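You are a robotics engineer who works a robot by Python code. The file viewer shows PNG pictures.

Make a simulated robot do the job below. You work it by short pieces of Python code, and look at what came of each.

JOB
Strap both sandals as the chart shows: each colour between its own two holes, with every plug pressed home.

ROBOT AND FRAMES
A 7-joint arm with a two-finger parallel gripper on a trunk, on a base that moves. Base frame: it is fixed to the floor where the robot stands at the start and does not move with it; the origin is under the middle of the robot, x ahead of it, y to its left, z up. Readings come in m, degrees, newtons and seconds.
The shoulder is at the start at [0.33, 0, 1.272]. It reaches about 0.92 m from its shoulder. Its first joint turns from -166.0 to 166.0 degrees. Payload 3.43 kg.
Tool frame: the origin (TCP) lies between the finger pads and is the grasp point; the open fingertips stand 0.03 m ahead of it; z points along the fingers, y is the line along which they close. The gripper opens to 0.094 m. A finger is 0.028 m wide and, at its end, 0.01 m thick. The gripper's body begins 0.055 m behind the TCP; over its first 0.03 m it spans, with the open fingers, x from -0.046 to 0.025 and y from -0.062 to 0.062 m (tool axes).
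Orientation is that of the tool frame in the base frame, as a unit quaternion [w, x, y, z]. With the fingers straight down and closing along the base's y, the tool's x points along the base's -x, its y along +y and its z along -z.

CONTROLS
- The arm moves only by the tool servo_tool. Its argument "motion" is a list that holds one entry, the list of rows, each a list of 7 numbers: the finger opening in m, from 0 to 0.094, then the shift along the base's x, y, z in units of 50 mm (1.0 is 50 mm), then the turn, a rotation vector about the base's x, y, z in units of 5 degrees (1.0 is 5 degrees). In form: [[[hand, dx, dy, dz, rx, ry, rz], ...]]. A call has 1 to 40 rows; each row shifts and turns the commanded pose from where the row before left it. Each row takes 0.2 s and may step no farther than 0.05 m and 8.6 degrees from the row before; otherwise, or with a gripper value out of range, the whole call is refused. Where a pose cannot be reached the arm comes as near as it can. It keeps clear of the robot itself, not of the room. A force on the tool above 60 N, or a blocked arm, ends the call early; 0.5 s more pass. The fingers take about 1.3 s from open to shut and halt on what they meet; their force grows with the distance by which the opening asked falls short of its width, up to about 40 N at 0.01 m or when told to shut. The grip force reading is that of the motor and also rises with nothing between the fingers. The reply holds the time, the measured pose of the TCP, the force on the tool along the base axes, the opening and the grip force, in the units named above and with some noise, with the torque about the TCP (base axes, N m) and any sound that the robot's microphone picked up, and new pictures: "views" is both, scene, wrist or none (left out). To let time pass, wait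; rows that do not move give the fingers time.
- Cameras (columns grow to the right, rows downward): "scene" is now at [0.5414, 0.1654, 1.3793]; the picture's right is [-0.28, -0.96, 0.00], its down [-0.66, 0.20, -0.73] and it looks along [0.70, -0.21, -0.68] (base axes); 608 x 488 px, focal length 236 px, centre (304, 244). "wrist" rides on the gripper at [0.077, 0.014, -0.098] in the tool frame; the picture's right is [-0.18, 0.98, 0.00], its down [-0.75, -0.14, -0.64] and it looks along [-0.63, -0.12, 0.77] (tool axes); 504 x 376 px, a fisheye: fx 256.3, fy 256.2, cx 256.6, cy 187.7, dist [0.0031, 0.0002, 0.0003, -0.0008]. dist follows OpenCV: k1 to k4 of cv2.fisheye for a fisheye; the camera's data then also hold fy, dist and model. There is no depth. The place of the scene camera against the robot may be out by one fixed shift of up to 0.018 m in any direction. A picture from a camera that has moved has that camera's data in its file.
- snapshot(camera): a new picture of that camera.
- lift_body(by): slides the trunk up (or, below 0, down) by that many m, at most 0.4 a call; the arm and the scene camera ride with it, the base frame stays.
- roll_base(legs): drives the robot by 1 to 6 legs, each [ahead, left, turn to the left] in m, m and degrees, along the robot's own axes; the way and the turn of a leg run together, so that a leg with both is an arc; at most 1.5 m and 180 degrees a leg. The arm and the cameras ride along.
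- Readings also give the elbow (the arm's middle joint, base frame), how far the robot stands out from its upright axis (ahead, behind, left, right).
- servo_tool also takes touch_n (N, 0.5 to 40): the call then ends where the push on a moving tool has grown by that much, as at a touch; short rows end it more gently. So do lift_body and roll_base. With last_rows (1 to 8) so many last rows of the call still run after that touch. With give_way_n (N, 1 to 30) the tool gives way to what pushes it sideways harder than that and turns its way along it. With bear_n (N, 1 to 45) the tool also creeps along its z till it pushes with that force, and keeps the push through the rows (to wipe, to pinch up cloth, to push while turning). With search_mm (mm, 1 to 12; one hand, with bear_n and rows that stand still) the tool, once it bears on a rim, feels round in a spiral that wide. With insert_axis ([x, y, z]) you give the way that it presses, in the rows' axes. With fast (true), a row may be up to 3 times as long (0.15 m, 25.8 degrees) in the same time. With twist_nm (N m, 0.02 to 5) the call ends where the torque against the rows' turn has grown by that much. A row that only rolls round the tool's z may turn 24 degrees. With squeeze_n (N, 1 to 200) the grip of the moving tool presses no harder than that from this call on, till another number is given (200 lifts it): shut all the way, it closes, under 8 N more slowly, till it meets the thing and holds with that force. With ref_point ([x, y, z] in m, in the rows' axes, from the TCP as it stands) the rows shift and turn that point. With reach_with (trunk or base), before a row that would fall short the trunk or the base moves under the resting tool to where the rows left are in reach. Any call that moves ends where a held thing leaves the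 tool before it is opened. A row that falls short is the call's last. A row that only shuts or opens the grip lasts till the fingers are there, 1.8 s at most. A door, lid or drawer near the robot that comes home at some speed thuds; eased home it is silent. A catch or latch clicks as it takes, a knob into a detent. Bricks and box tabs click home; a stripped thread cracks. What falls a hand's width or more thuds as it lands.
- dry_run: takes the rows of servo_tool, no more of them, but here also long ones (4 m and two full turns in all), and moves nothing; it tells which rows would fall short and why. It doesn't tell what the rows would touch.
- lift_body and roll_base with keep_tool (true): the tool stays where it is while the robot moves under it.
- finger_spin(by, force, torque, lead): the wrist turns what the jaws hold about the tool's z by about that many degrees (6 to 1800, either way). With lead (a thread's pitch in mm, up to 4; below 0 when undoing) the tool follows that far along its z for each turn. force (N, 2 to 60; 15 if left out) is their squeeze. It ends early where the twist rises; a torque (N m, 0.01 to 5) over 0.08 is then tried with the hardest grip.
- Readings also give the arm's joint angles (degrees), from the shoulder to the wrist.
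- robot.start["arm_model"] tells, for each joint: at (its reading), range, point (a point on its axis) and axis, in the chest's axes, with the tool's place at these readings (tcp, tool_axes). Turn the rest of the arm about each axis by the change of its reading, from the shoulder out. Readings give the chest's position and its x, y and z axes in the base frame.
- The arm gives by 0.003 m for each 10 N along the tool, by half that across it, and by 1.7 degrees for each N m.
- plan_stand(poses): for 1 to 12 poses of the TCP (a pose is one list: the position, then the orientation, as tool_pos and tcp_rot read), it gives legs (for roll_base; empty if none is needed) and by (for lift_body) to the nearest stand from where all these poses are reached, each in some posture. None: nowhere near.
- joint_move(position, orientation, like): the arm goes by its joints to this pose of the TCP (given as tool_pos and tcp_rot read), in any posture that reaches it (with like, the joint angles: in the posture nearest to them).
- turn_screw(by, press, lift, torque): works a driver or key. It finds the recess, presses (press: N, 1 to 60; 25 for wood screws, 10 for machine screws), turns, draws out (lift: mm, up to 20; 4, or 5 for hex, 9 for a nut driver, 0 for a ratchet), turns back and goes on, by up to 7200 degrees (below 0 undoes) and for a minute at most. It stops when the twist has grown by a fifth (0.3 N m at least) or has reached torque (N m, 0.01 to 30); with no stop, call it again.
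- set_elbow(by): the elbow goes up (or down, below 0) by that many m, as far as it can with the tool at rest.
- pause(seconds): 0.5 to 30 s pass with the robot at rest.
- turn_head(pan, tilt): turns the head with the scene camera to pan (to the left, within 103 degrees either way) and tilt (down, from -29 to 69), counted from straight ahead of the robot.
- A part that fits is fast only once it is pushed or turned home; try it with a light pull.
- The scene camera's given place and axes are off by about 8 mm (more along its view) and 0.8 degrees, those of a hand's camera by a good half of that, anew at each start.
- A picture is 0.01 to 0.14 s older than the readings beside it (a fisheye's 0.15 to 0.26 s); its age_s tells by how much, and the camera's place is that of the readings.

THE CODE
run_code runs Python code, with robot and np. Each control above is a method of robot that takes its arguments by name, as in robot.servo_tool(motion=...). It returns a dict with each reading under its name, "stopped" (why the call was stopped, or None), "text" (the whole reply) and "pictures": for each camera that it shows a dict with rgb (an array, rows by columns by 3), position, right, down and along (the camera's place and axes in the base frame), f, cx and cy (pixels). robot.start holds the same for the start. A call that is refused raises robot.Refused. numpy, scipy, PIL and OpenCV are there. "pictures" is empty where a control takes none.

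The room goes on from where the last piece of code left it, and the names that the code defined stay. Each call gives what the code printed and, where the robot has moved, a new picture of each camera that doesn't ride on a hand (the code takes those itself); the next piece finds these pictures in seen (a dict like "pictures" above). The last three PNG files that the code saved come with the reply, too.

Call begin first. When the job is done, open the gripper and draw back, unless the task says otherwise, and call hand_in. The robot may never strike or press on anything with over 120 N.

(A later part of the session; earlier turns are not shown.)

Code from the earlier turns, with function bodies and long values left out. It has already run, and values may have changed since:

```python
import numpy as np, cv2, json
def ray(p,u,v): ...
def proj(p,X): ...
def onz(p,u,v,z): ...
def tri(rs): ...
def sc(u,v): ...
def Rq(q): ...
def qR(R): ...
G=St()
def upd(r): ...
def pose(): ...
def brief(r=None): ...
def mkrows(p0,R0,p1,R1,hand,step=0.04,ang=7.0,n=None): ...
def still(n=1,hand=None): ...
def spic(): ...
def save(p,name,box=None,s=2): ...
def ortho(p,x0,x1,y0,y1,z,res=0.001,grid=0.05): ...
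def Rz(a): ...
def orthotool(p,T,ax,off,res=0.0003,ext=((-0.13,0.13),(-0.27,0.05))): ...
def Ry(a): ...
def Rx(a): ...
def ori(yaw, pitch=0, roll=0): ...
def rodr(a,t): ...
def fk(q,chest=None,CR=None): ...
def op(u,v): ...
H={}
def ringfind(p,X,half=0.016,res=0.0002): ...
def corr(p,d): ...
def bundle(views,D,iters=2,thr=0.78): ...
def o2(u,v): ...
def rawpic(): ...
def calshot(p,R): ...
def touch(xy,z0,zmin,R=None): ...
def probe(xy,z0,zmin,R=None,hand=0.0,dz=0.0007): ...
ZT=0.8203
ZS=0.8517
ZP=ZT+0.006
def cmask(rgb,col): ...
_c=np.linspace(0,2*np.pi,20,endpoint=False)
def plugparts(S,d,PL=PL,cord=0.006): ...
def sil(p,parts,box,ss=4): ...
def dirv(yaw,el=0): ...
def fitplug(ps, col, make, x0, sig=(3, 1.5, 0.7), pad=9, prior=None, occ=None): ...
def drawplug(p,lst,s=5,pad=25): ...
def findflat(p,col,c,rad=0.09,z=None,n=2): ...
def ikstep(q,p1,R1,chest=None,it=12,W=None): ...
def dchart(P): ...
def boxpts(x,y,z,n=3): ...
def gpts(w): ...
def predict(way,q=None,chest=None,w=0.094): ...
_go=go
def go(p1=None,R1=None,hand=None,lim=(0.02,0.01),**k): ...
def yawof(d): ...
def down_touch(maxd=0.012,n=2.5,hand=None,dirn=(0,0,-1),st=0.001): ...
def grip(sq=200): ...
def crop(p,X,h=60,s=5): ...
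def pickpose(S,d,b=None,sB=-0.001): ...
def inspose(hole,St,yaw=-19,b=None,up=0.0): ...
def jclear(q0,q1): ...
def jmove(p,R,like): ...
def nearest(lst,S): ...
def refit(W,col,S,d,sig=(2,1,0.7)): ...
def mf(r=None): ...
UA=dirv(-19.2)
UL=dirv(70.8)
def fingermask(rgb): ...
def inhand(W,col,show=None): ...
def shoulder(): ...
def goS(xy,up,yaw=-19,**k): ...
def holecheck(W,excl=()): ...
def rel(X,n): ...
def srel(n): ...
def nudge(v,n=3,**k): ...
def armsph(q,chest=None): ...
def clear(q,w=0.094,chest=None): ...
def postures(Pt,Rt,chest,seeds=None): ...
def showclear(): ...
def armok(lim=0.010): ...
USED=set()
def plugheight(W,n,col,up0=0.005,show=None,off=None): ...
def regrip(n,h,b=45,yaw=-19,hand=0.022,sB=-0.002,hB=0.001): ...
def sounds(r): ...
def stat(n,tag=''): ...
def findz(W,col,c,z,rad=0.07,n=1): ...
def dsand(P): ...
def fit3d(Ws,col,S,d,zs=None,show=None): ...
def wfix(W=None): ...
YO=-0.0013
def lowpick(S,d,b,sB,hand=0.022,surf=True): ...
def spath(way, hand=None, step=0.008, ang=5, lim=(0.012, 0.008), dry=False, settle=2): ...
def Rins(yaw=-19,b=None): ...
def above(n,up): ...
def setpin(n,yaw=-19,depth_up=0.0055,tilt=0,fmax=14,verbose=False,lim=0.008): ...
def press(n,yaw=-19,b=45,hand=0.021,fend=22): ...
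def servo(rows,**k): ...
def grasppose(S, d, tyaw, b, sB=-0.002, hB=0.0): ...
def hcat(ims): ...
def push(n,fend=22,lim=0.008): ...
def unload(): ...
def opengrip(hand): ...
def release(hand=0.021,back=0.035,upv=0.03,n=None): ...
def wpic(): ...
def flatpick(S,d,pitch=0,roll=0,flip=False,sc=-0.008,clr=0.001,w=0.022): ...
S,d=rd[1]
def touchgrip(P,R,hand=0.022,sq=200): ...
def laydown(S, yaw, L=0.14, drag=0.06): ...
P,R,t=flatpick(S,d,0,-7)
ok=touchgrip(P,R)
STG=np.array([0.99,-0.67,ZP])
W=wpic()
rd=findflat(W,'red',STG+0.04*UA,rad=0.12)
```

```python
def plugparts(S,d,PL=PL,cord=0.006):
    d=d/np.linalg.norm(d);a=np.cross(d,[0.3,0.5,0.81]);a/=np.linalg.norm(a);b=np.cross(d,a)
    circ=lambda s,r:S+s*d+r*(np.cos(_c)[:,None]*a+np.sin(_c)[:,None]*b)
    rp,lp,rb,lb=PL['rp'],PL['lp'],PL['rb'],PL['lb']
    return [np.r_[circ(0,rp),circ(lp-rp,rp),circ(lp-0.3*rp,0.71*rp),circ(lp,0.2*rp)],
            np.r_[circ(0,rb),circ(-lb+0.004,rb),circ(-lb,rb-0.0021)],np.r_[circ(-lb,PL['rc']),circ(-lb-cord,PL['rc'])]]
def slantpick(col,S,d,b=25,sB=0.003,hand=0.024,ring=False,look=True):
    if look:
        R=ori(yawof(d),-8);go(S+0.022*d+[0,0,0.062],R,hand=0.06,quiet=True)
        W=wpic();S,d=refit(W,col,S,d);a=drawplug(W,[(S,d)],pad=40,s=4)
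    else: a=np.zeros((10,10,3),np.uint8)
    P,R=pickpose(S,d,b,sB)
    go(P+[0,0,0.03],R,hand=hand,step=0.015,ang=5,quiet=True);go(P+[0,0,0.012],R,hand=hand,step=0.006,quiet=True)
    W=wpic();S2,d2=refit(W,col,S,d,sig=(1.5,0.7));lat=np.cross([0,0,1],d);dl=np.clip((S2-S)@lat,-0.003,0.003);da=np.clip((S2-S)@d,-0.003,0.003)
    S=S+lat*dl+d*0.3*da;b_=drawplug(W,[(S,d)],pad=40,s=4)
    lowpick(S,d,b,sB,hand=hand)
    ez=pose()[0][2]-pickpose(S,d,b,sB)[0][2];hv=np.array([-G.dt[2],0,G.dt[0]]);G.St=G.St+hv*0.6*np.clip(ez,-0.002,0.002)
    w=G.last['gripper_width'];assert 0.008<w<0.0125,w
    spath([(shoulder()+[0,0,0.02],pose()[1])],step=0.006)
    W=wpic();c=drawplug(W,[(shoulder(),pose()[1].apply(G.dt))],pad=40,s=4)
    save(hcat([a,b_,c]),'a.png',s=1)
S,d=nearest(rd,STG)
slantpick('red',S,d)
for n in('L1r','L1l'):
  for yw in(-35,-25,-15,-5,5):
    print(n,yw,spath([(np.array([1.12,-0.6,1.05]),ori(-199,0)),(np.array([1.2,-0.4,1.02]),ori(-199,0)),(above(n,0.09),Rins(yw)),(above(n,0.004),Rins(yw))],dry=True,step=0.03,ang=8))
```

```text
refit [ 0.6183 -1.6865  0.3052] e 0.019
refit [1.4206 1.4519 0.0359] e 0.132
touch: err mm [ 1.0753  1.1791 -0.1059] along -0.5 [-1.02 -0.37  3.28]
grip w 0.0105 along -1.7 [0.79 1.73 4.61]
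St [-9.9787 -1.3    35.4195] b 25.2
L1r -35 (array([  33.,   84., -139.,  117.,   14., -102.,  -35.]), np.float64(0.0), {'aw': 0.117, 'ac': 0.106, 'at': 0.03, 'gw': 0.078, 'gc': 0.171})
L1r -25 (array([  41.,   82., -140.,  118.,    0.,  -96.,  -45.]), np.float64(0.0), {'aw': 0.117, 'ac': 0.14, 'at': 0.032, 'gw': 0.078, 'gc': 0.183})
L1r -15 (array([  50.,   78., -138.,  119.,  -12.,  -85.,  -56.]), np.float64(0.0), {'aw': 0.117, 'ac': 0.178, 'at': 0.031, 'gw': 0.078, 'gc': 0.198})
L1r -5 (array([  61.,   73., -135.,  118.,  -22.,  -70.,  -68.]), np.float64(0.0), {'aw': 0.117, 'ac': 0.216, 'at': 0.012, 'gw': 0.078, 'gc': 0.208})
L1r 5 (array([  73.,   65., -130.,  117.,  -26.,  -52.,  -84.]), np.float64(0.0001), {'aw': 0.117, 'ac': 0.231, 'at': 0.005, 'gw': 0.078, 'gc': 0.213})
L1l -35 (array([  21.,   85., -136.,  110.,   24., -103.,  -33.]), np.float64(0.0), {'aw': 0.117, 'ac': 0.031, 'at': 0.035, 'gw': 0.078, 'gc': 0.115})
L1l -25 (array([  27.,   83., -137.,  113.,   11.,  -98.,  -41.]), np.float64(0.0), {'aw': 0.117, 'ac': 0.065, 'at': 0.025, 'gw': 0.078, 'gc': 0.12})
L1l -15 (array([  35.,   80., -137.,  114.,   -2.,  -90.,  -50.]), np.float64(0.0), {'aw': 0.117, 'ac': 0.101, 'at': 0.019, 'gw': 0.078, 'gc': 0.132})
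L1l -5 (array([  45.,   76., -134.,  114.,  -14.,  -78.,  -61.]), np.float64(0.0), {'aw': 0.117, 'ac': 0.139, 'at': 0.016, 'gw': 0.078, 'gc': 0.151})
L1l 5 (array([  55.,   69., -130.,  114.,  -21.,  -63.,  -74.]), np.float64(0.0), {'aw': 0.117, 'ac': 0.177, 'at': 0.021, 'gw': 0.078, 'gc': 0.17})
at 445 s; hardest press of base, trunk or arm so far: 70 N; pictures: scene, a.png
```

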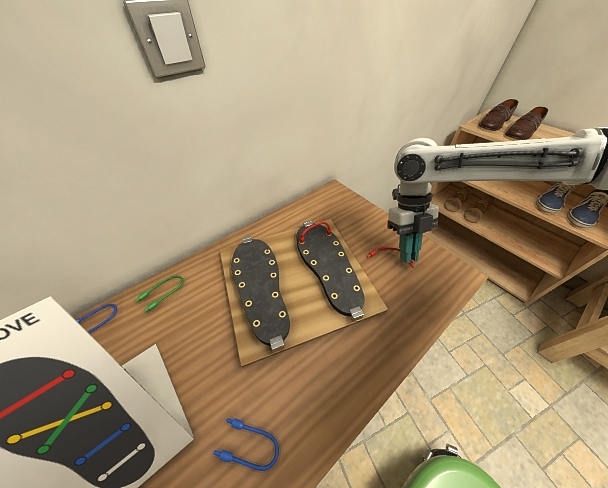

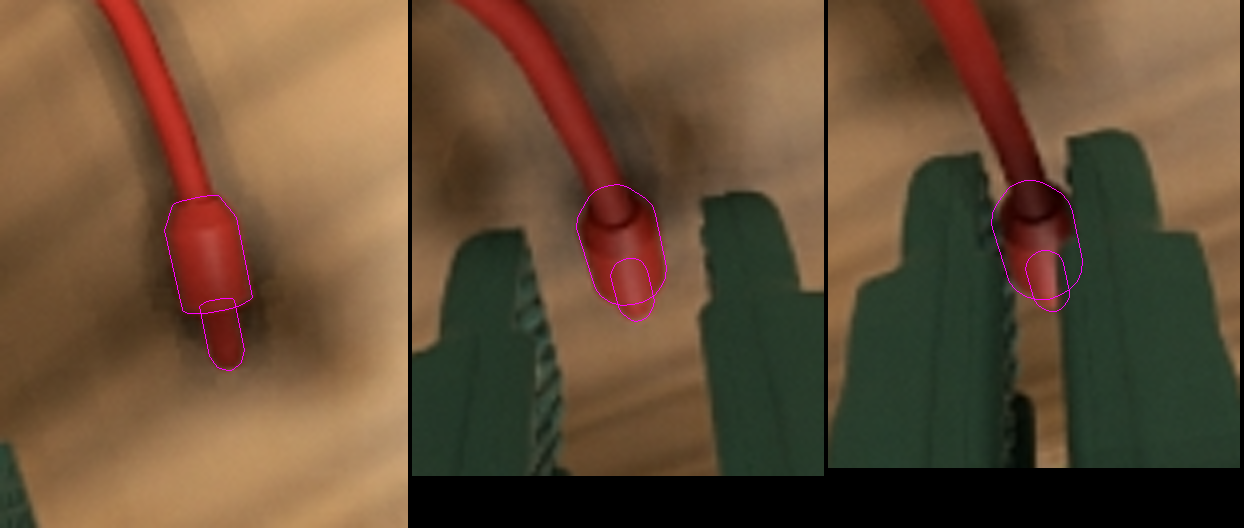

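```python
def xyz(X,z): return np.r_[X[:2],z]
st=H['L1r']+0.062*UL-0.05*UA
spath([(np.array([1.02,-0.66,1.03]),ori(-199,15)),(np.array([1.13,-0.55,1.05]),ori(-199,0)),(np.array([1.2,-0.38,1.03]),ori(-199,0))],step=0.025,ang=6)
spath([(xyz(st,ZS+0.095),Rins(-19))],step=0.01);servo(still(4))
W=wpic();a=W['rgb'][60:260,130:400]
spath([(xyz(st,ZS+0.055),Rins(-19))],step=0.008);W=wpic();b=W['rgb'][60:260,130:400]
spath([(above('L1r',0.028),Rins(-19))],step=0.008);W=wpic();c=W['rgb'][60:260,130:400]
save(hcat([a,b,c]),'a.png',s=2);showclear()
```

```text
{'aw': 0.231, 'ac': 0.165, 'at': 0.054, 'gw': 0.136, 'gc': 0.197} [48.2, 80.8, -135.3, 122.6, -6.1, -91.1, -55.6] elbow [0.9633, -0.6521, 1.1312]
at 460 s; hardest press of base, trunk or arm so far: 70 N; pictures: scene, a.png
```

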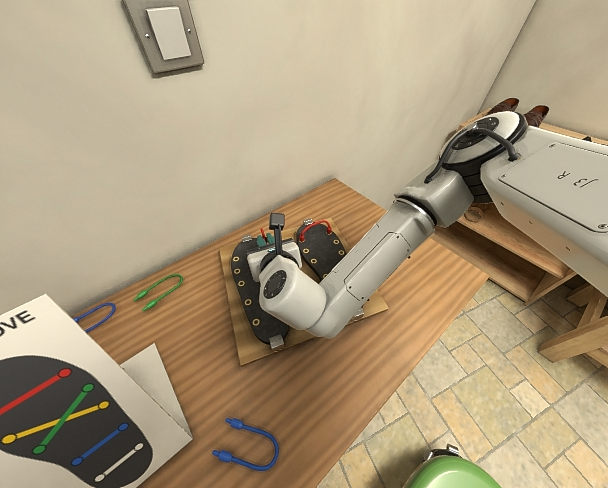

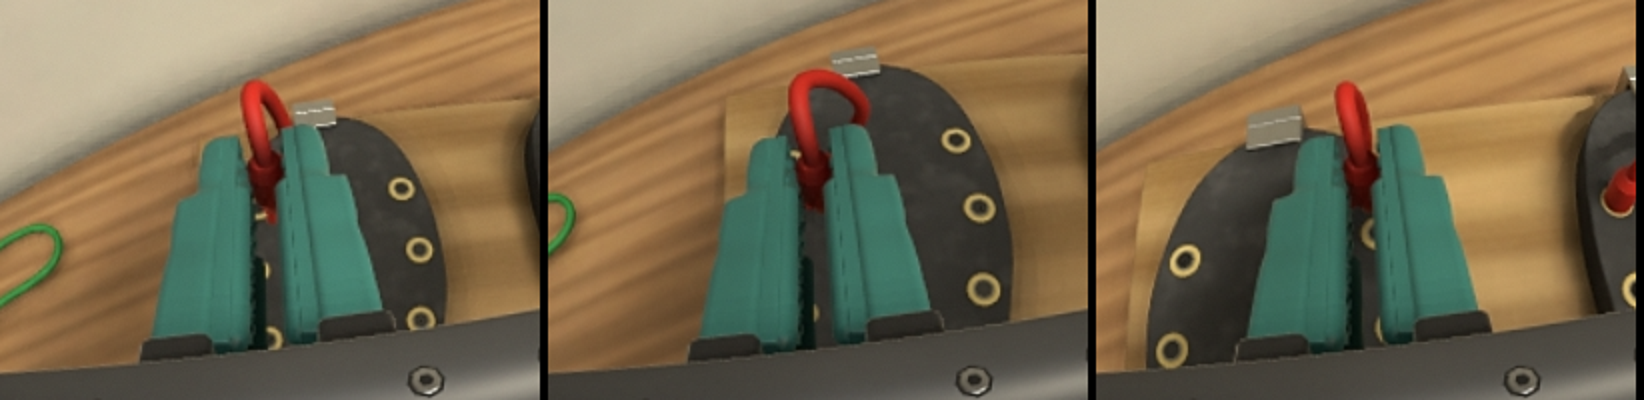

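```python
A=spic();save(hcat([crop(A,above('L1r',0.01),30,12),crop(W,above('L1r',0.01),60,6)]),'a.png',s=1)
```

```text
at 463 s; hardest press of base, trunk or arm so far: 70 N; pictures: a.png
```

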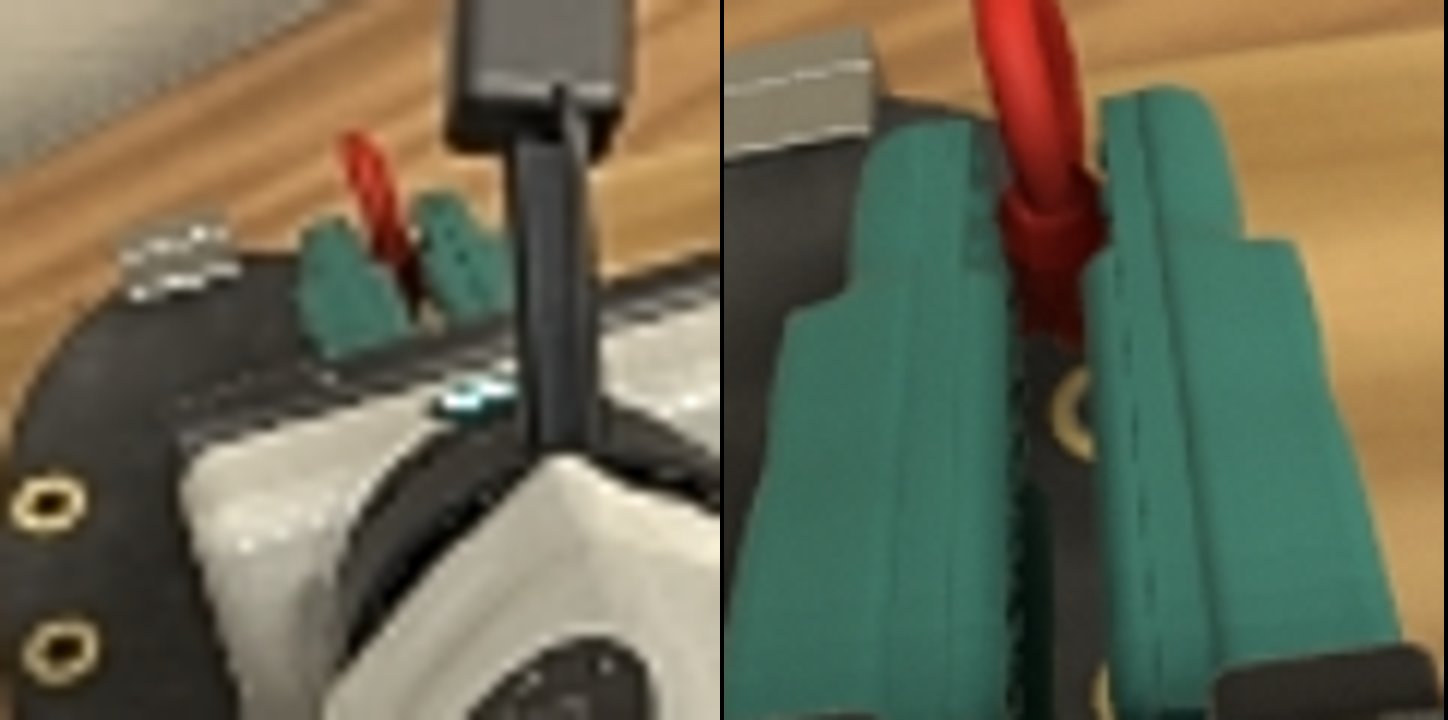

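```python
ims=[]
for X,up in((H['L1r']+0.010*UL-0.005*UA,0.022),(H['L1r']+0.028*UL-0.02*UA,0.021),(H['L1r'],0.018)):
    spath([(xyz(X,ZS+up),Rins(-19))],step=0.004);W=wpic();ims.append(W['rgb'][80:240,170:340]);stat('L1r')
save(hcat(ims),'a.png',s=3)
```

```text
S [-5.3 11.  21.5] F [ 0.18 -0.2  -0.44] w 0.0104   
 S [-20.   27.4  19.3] F [-0.09 -0.09 -0.46] w 0.0104   
 S [ 0.1 -3.  19.2] F [-0.19  0.53 -0.21] w 0.0104
at 471 s; hardest press of base, trunk or arm so far: 70 N; pictures: scene, a.png
```

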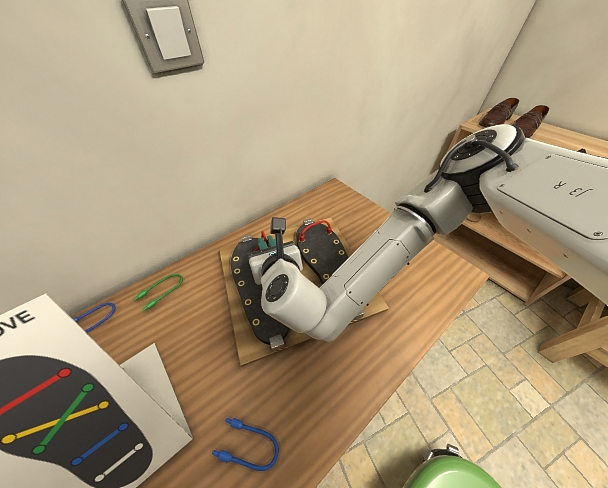

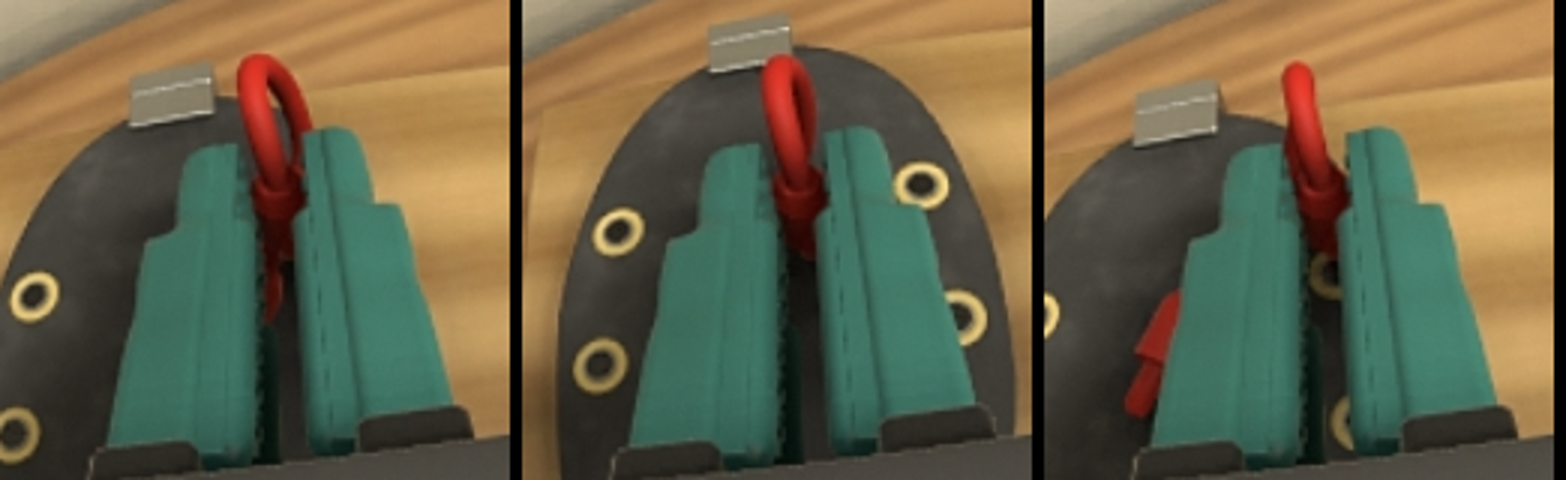

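```python
ims=[]
for X,up in((H['L1r']+0.036*UL-0.02*UA,0.017),(H['L1r'],0.017)):
    spath([(xyz(X,ZS+up),Rins(-19))],step=0.004);W=wpic();ims.append(W['rgb'][80:240,170:340]);stat('L1r')
ok=setpin('L1r',-19,depth_up=0.0068);W=wpic();ims.append(W['rgb'][80:240,170:340])
save(hcat(ims),'a.png',s=3);print(ok);showclear()
```

```text
S [-18.6  37.5  16.3] F [-0.18  0.03 -0.29] w 0.0104   
 S [-0.3  0.1 17.5] F [ 0.34 -0.16 -0.22] w 0.0104   
rings 4 [-0.6555 -0.1259  0.    ] [0.0859 0.495  0.    ]
12.9/-0 12.9/0 11.1/0 8.7/1 7.8/3 7.1/3 6.3/4
set S [0.  1.  6.3] F [-2.14  0.97  3.95] w 0.0104   
True
{'aw': 0.232, 'ac': 0.163, 'at': 0.034, 'gw': 0.137, 'gc': 0.201} [49.0, 77.0, -136.0, 119.4, -9.1, -89.9, -56.6] elbow [0.9572, -0.6501, 1.1052]
at 486 s; hardest press of base, trunk or arm so far: 70 N; pictures: scene, a.png
```

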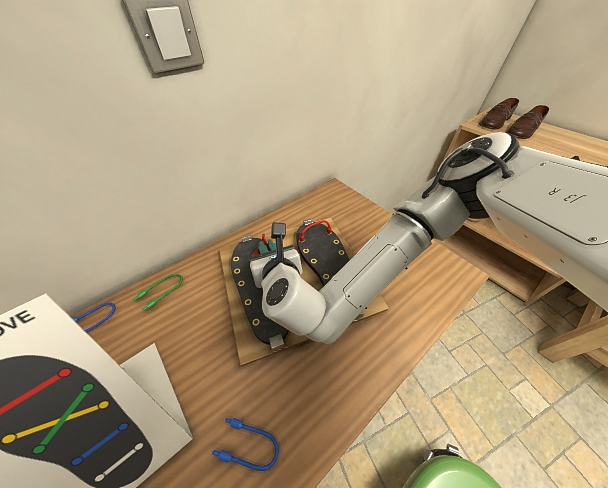

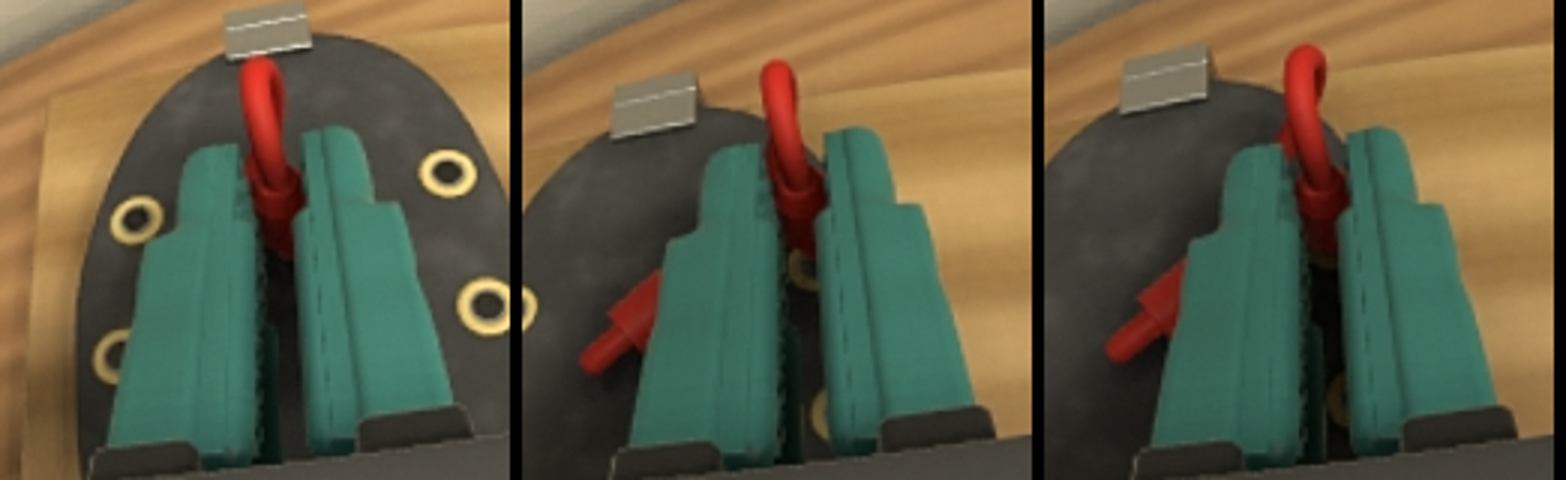

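```python
def press(n,yaw=-19,b=35,hand=0.021,fend=22,hB=0.001):
    h=shoulder()[2]-ZS;unload();opengrip(hand);W=wpic();G.pics=[W['rgb'][90:230,180:330]]
    Pi,Ri,St,d=regrip(n,h,b=b,yaw=yaw,sB=-0.003,hB=hB)
    go(Pi+[0,0,0.001],Ri,hand=hand,step=0.004,ang=4,lim=(0.004,0.008),quiet=True);_go(Pi,Ri,fix=2,quiet=True)
    G.St,G.dt=St,d;W=wpic();G.pics.append(W['rgb'][90:230,180:330])
    grip();w=G.last['gripper_width']
    if not 0.008<w<0.0125: print('odd width',w);return False
    return push(n,fend)
nudge([0,0,-0.001]);stat('L1r')
ok=press('L1r');print('snap',ok)
release(n='L1r');USED.add('L1r')
W1_=wfix();save(hcat(G.pics+[W1_['rgb'][70:230,130:330]]),'a.png',s=3)
```

```text
S [-0.5  0.9  6.6] F [-2.73  0.58  5.75] w 0.0104   
8.1/4 8.0/6 5.9/9 5.5/10 4.9/12 3.0/9 SNAP 1.7/12 1.7/15 1.6/16 1.7/21 1.6/26
pressed S [0.3 0.4 1.6] F [ 0.62  0.71 25.74] w 0.0102   
snap True
opened S [0.9 1.2 1.9] F [ 0.1  -0.16 -0.27] w 0.0206   
rings 10 [-0.8644 -0.3102  0.    ] [0.1061 0.3163 0.    ]
at 512 s; hardest press of base, trunk or arm so far: 70 N; pictures: scene, a.png
```

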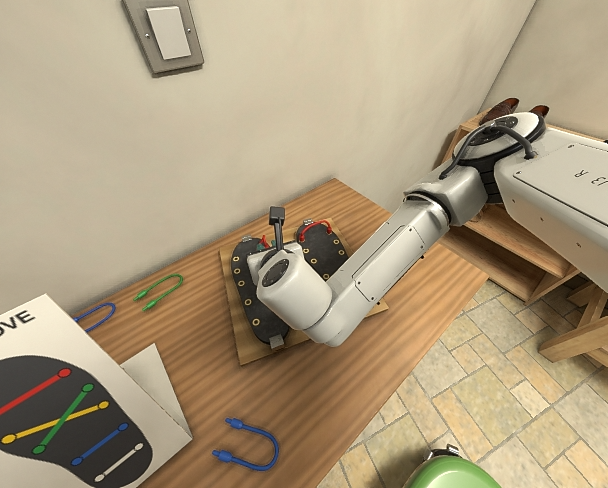

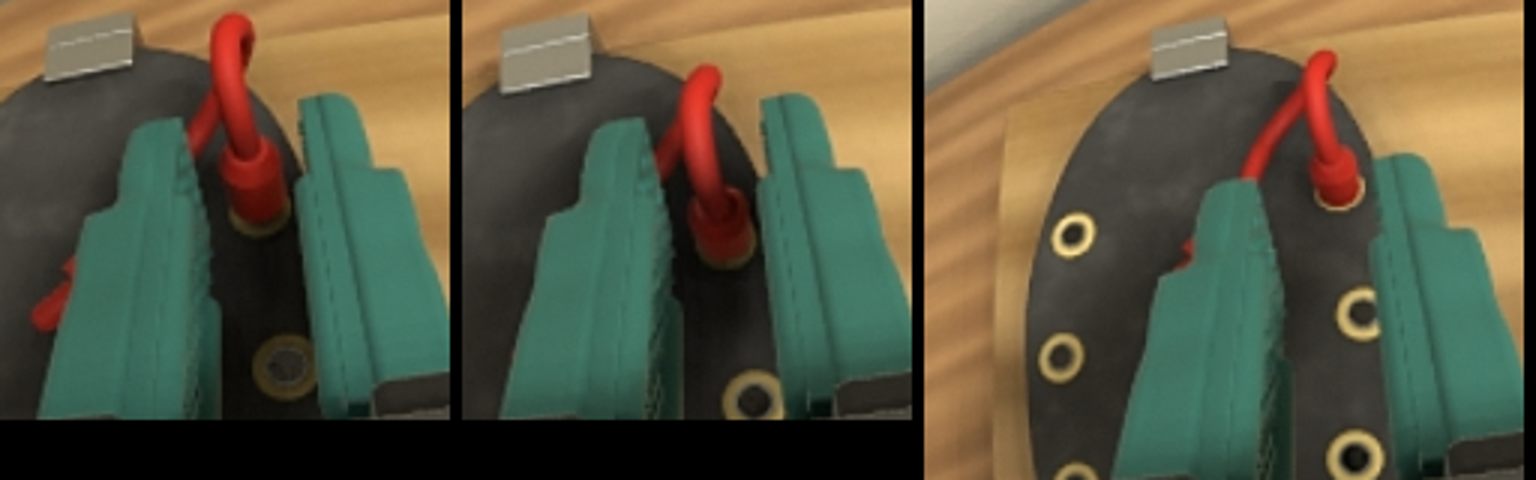

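```python
def viewpose(X,yaw,pitch,dist=0.075):
    R=ori(yaw,pitch);return np.array(X)-R.apply([-0.02,0.003,dist]),R
def notused(lst): return [m for m in lst if min(np.linalg.norm((m[0]-H[n])[:2]) for n in USED)>0.014]
c=H['L1r']+0.035*UL-0.02*UA
go(pose()[0]+[0,0,0.02],hand=0.07,quiet=True)
go(*viewpose(c,-199,-45,0.095),quiet=True)
W1_=wfix();fp=notused(findz(W1_,'red',c,ZS+0.006,n=2));S,d=fp[0]
go(*viewpose(S,yawof(d),-5,0.09),quiet=True);showclear()
W2_=wfix();S,d=fit3d([W1_,W2_],'red',S,d,show='a.png');print(rel(S,'L1r'))
for b in(19,22,25):
    P,R=pickpose(S,d,b,0.002);print(b,predict([(P,R)],w=0.022))
save(W2_,'b.png',box=(130,0,400,230),s=3)
```

```text
rings 12 [ 0.7322 -1.1604  0.    ] [0.2629 0.2636 0.    ]
red [ 1.2366 -0.42    0.8577] yaw 152.6 sc 0.63 e 0.220
red [ 1.2326 -0.3784  0.8577] yaw 111.8 sc 0.56 e 0.094
{'aw': 0.091, 'ac': 0.163, 'at': 0.177, 'gw': 0.09, 'gc': 0.209} [42.8, 75.9, -88.2, 106.2, 73.5, -98.7, -49.6] elbow [0.9942, -0.6115, 1.1247]
rings 10 [ 0.8272 -0.5037  0.    ] [0.317  0.2946 0.    ]
red S [ 1.2323 -0.3788  0.8587] yaw 112.4 el 2.4 e 0.081 z-ZS 7.0
[-18.1565  37.8688   6.8207]
19 (array([ 48.,  66., -83.,  94.,  86., -90., -68.]), np.float64(0.0), {'aw': 0.059, 'ac': 0.182, 'at': 0.105, 'gw': 0.075, 'gc': 0.226})
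22 (array([ 48.,  65., -82.,  92.,  88., -90., -70.]), np.float64(0.0), {'aw': 0.055, 'ac': 0.184, 'at': 0.103, 'gw': 0.072, 'gc': 0.227})
25 (array([ 48.,  65., -80.,  90.,  91., -91., -72.]), np.float64(0.0), {'aw': 0.051, 'ac': 0.182, 'at': 0.1, 'gw': 0.07, 'gc': 0.225})
at 517 s; hardest press of base, trunk or arm so far: 70 N; pictures: scene, a.png, b.png
```

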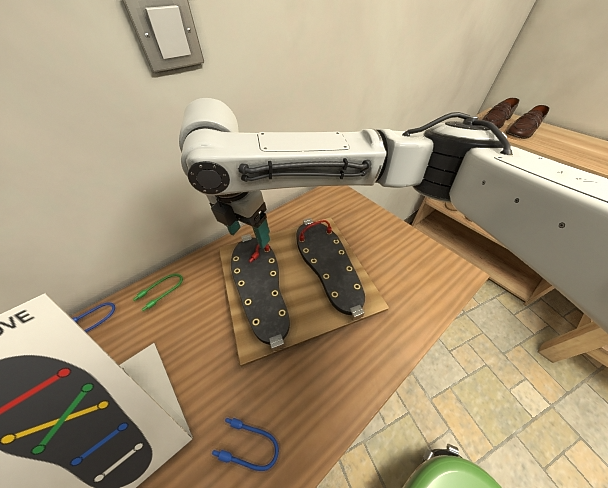

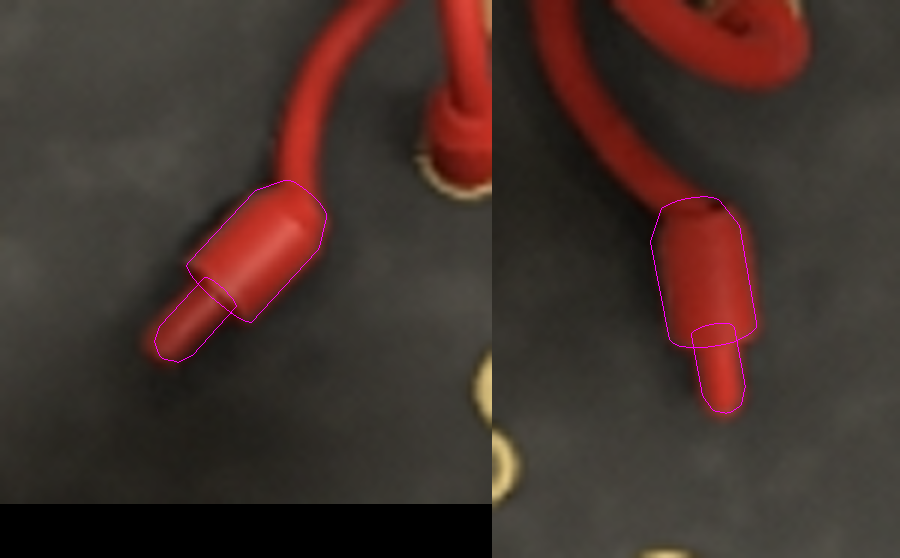

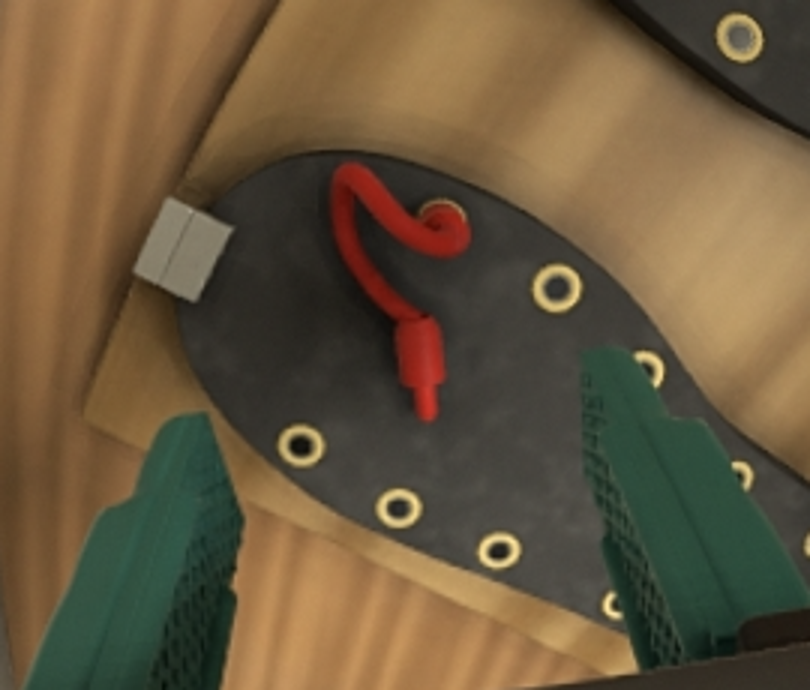

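```python
d=dirv(yawof(d));S[2]=ZS+0.006
slantpick('red',S+W2_['off'],d,b=22,sB=0.003,hand=0.022,look=False)
mid=xyz((H['L1l']+H['L1r'])/2-0.02*UA,ZS+0.035)
for yw in(-35,-28,-19,-10):
    print(yw,spath([(mid,ori(-215,-30)),(above('L1l',0.025),Rins(yw)),(above('L1l',0.005),Rins(yw))],dry=True))
```

```text
refit [ 0.4815 -1.3655  0.5505] e 0.165
touch: err mm [-0.0836  0.563   0.34  ] along 0.6 [-2.51  1.22  6.  ]
grip w 0.0104 along -0.1 [-1.12  0.05  6.01]
St [-9.4242 -1.3    33.4116] b 22.1
-35 (array([  27.,   74., -129.,  107.,   10., -109.,  -46.]), np.float64(0.0001), {'aw': 0.065, 'ac': 0.03, 'at': 0.018, 'gw': 0.078, 'gc': 0.137})
-28 (array([  30.,   75., -131.,  110.,    4., -104.,  -48.]), np.float64(0.0001), {'aw': 0.065, 'ac': 0.053, 'at': 0.009, 'gw': 0.078, 'gc': 0.137})
-19 (array([  35.,   76., -134.,  112.,   -4.,  -96.,  -52.]), np.float64(0.0001), {'aw': 0.065, 'ac': 0.086, 'at': 0.004, 'gw': 0.078, 'gc': 0.142})
-10 (array([  41.,   76., -135.,  114.,  -12.,  -86.,  -57.]), np.float64(0.0001), {'aw': 0.065, 'ac': 0.116, 'at': 0.003, 'gw': 0.078, 'gc': 0.149})
at 529 s; hardest press of base, trunk or arm so far: 70 N; pictures: scene, a.png
```

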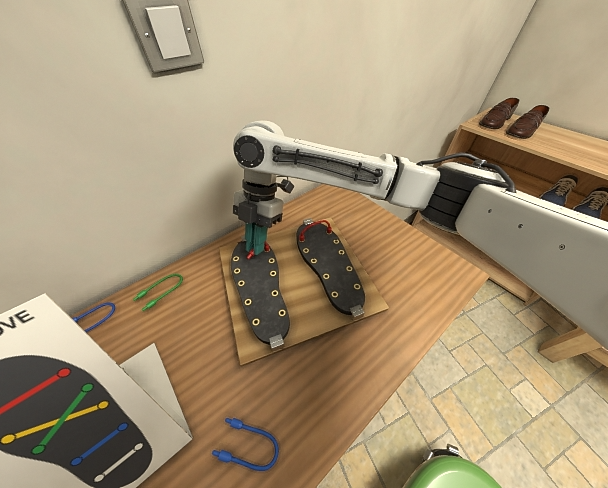

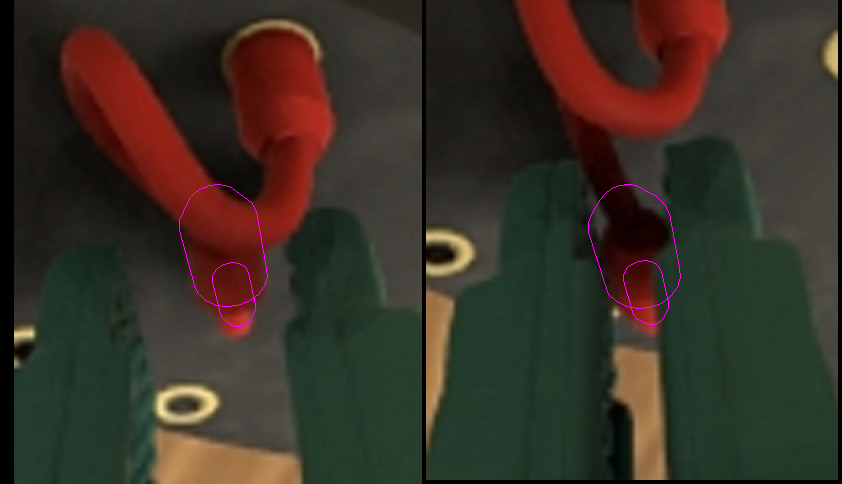

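```python
spath([(mid,ori(-220,-30)),(above('L1l',0.026),Rins(-30,G.b+3))]);showclear()
r=upd(robot.set_elbow(by=0.07));showclear()
print(spath([(above('L1l',0.005),Rins(-30,G.b+3))],dry=True))
W=wpic();save(drawplug(W,[(shoulder(),pose()[1].apply(G.dt))],pad=70,s=5),'a.png',s=1)
```

```text
{'aw': 0.193, 'ac': 0.051, 'at': 0.043, 'gw': 0.107, 'gc': 0.138} [30.2, 78.6, -128.0, 113.3, 11.0, -104.2, -48.2] elbow [1.0301, -0.5537, 1.1151]
{'aw': 0.193, 'ac': 0.049, 'at': 0.053, 'gw': 0.107, 'gc': 0.138} [22.8, 90.3, -137.5, 115.5, 22.3, -99.6, -33.8] elbow [1.0539, -0.5188, 1.1889]
(array([  22.,   88., -139.,  113.,   21.,  -99.,  -33.]), np.float64(0.0001), {'aw': 0.194, 'ac': 0.047, 'at': 0.031, 'gw': 0.107, 'gc': 0.141})
at 535 s; hardest press of base, trunk or arm so far: 70 N; pictures: scene, a.png
```

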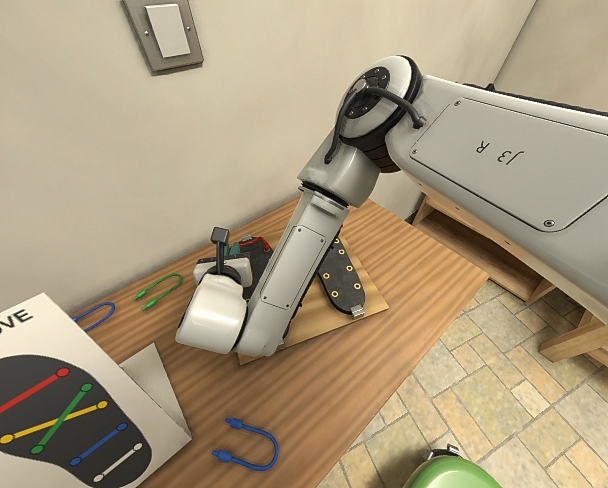

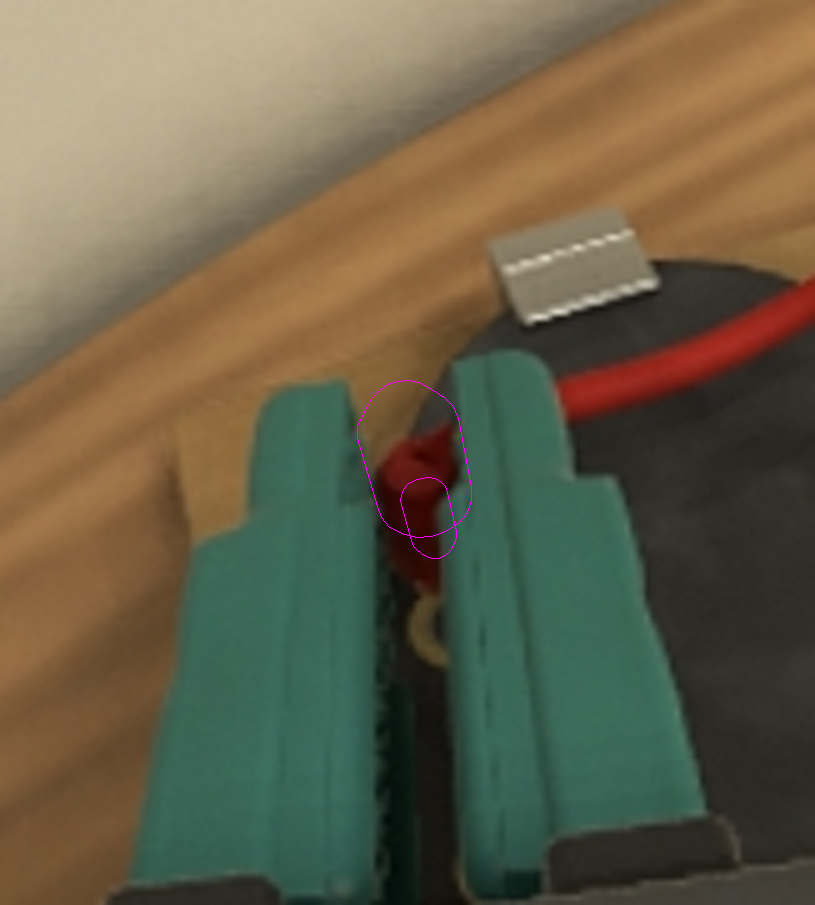

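```python
print(G.last['gripper_width'],G.last['grip_force'])
X=H['L1l']-0.014*UL
spath([(xyz(X,ZS+0.026),pose()[1])],step=0.004)
for i in range(18):
    armok();r=nudge([0,0,-0.001],n=2)
    if mf()[2]>1.5 or r['stopped']: break
stat('L1l')
W=wfix();save(drawplug(W,[(shoulder()-W['off'],pose()[1].apply(G.dt))],pad=40,s=8),'a.png',s=1)
```

```text
0.0104 40.7
 S [ -2.6 -13.6  16.1] F [-0.77 -0.25  2.45] w 0.0104   
rings 3 [-0.479  -2.1173  0.    ] [0.3904 0.4846 0.    ]
at 544 s; hardest press of base, trunk or arm so far: 70 N; pictures: scene, a.png
```

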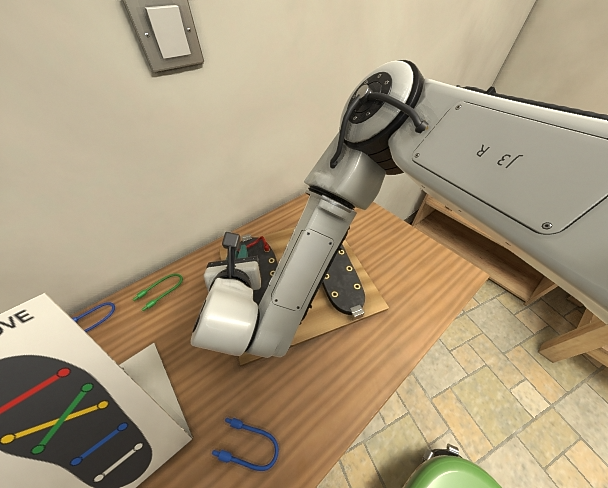

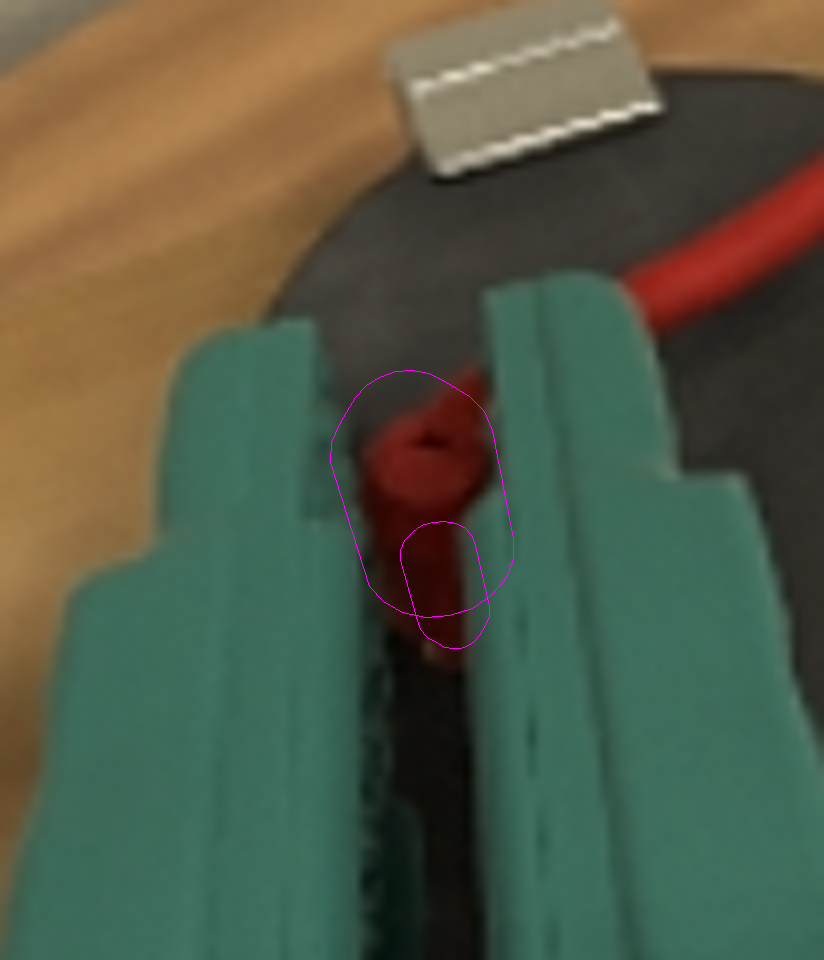

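```python
G.St=G.St+0.004*G.dt
nudge([0,0,0.006])
ok=setpin('L1l',-30,tilt=2);showclear()
W=wpic();a=W['rgb'][90:230,180:330]
if ok:
    print('snap',press('L1l',-30));release(n='L1l');USED.add('L1l')
    W=wpic();save(hcat([a]+G.pics+[W['rgb'][70:230,190:390]]),'a.png',s=2.5)
else: save(a,'a.png',s=5)
```

```text
rings 2 [-0.7521  1.2793  0.    ] [0.0329 0.2023 0.    ]
16.2/0 13.7/-0 11.9/-0 11.2/1 9.6/2 9.3/3 8.9/4 8.5/5 8.1/6 5.6/8 5.4/10 5.0/13
set S [-0.6 -0.3  5. ] F [-1.8  -1.32 13.06] w 0.0104   
{'aw': 0.199, 'ac': 0.045, 'at': 0.03, 'gw': 0.112, 'gc': 0.142} [21.2, 87.7, -139.8, 112.8, 20.3, -100.9, -32.1] elbow [1.0571, -0.5095, 1.1725]
4.6/4 4.6/9 4.3/10 1.5/9 1.0/9 SNAP 0.2/10 0.2/13 0.2/17 0.1/21 0.2/24
pressed S [0.5 0.8 0.2] F [-2.1   0.32 23.92] w 0.0106   
snap True
opened S [ 0.7  0.7 -0.2] F [ 0.37  0.02 -0.03] w 0.0207
at 581 s; hardest press of base, trunk or arm so far: 70 N; pictures: scene, a.png
```

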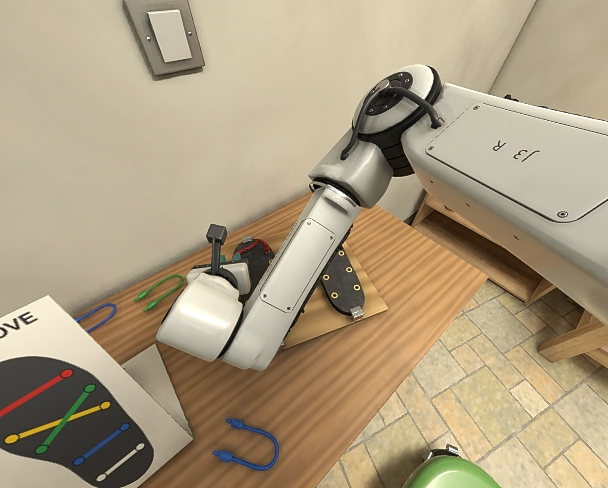

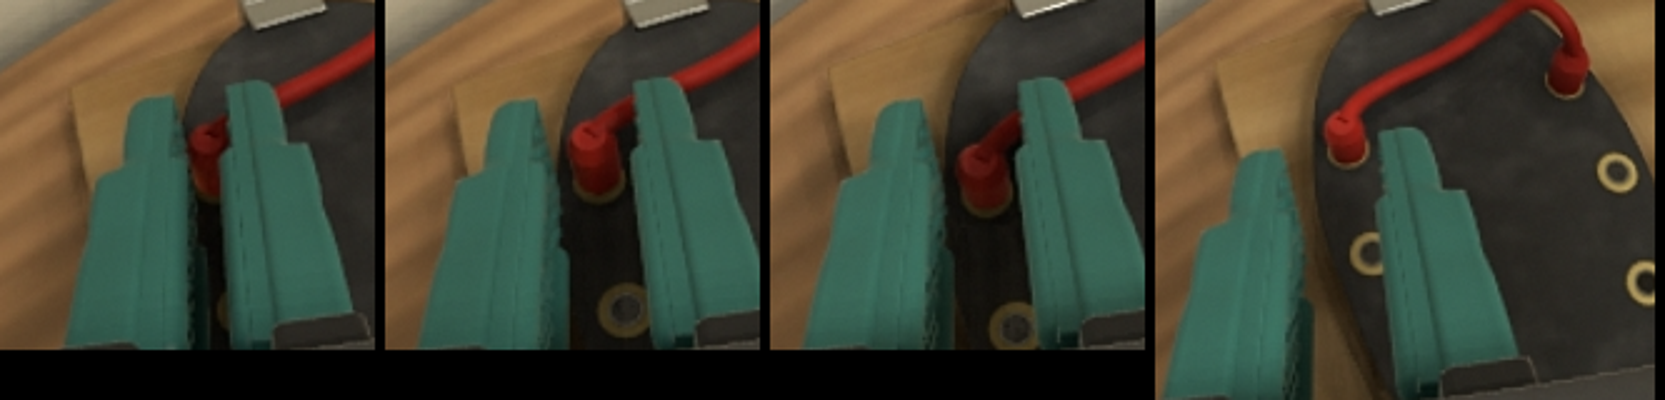

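```python
go(pose()[0]+[-0.01,-0.02,0.06],hand=0.05,quiet=True)
go([1.22,-0.36,1.0],ori(-215,0),quiet=True)
Sg=np.array([1.285,-0.135,ZP]);dg=dirv(100)
vp=viewpose(Sg+[0,-0.02,0],-260,8,0.11)
print(vp[0],predict([(np.array([1.27,-0.25,0.98]),ori(-260,10)),vp],w=0.05))
P,R=pickpose(Sg,dg,24,0.003);print(predict([(np.array([1.27,-0.25,0.98]),ori(-260,10)),(P+[0,0,0.03],R),(P,R)],w=0.024))
```

```text
[ 1.2941 -0.1891  0.9324] (array([ 17.,  84., -96.,  81.,  90., -76., -36.]), np.float64(0.0), {'aw': 0.027, 'ac': 0.058, 'at': 0.196, 'gw': 0.035, 'gc': 0.107})
(array([ 17.,  73., -93.,  74.,  91., -65., -46.]), np.float64(0.0), {'aw': 0.024, 'ac': 0.064, 'at': 0.108, 'gw': 0.036, 'gc': 0.095})
at 584 s; hardest press of base, trunk or arm so far: 70 N; pictures: scene
```

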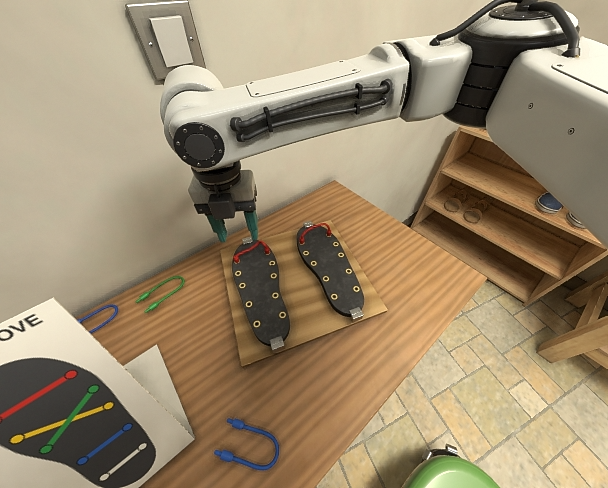

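```python
go([1.265,-0.25,0.98],ori(-262,10),quiet=True)
go([1.275,-0.19,0.905],ori(-264,5),hand=0.06);showclear()
W=wpic();gr=findflat(W,'green',(1.305,-0.14));save(W,'b.png')
for S,d in gr:
    P,R=pickpose(S,d,24,0.003);print(predict([(P+[0,0,0.03],R),(P,R)],w=0.024))
```

```text
t 586.6 pos [1.2751, -0.1912, 0.9064] F [0.4, -0.4, 0.7] w 0.0596 gf 0.0 J [17.8, 80.3, -97.4, 85.2, 83.1, -77.1, -27.9] stop None
{'aw': 0.051, 'ac': 0.026, 'at': 0.17, 'gw': 0.058, 'gc': 0.097} [17.8, 80.3, -97.4, 85.2, 83.1, -77.1, -27.9] elbow [1.064, -0.4757, 1.168]
green [ 1.2905 -0.1398  0.8263] yaw 100.8 sc 0.79 e 0.032
green [ 1.2935 -0.1559  0.8263] yaw -79.1 sc 0.58 e 0.101
(array([ 16.,  71., -91.,  71.,  90., -67., -49.]), np.float64(0.0), {'aw': 0.017, 'ac': 0.04, 'at': 0.108, 'gw': 0.029, 'gc': 0.099})
(array([-12.,  68., -85.,  49.,  55., -98., 141.]), np.float64(0.0), {'aw': 0.053, 'ac': -0.04, 'at': 0.108, 'gw': 0.046, 'gc': 0.0})
at 587 s; hardest press of base, trunk or arm so far: 70 N; pictures: scene, b.png
```

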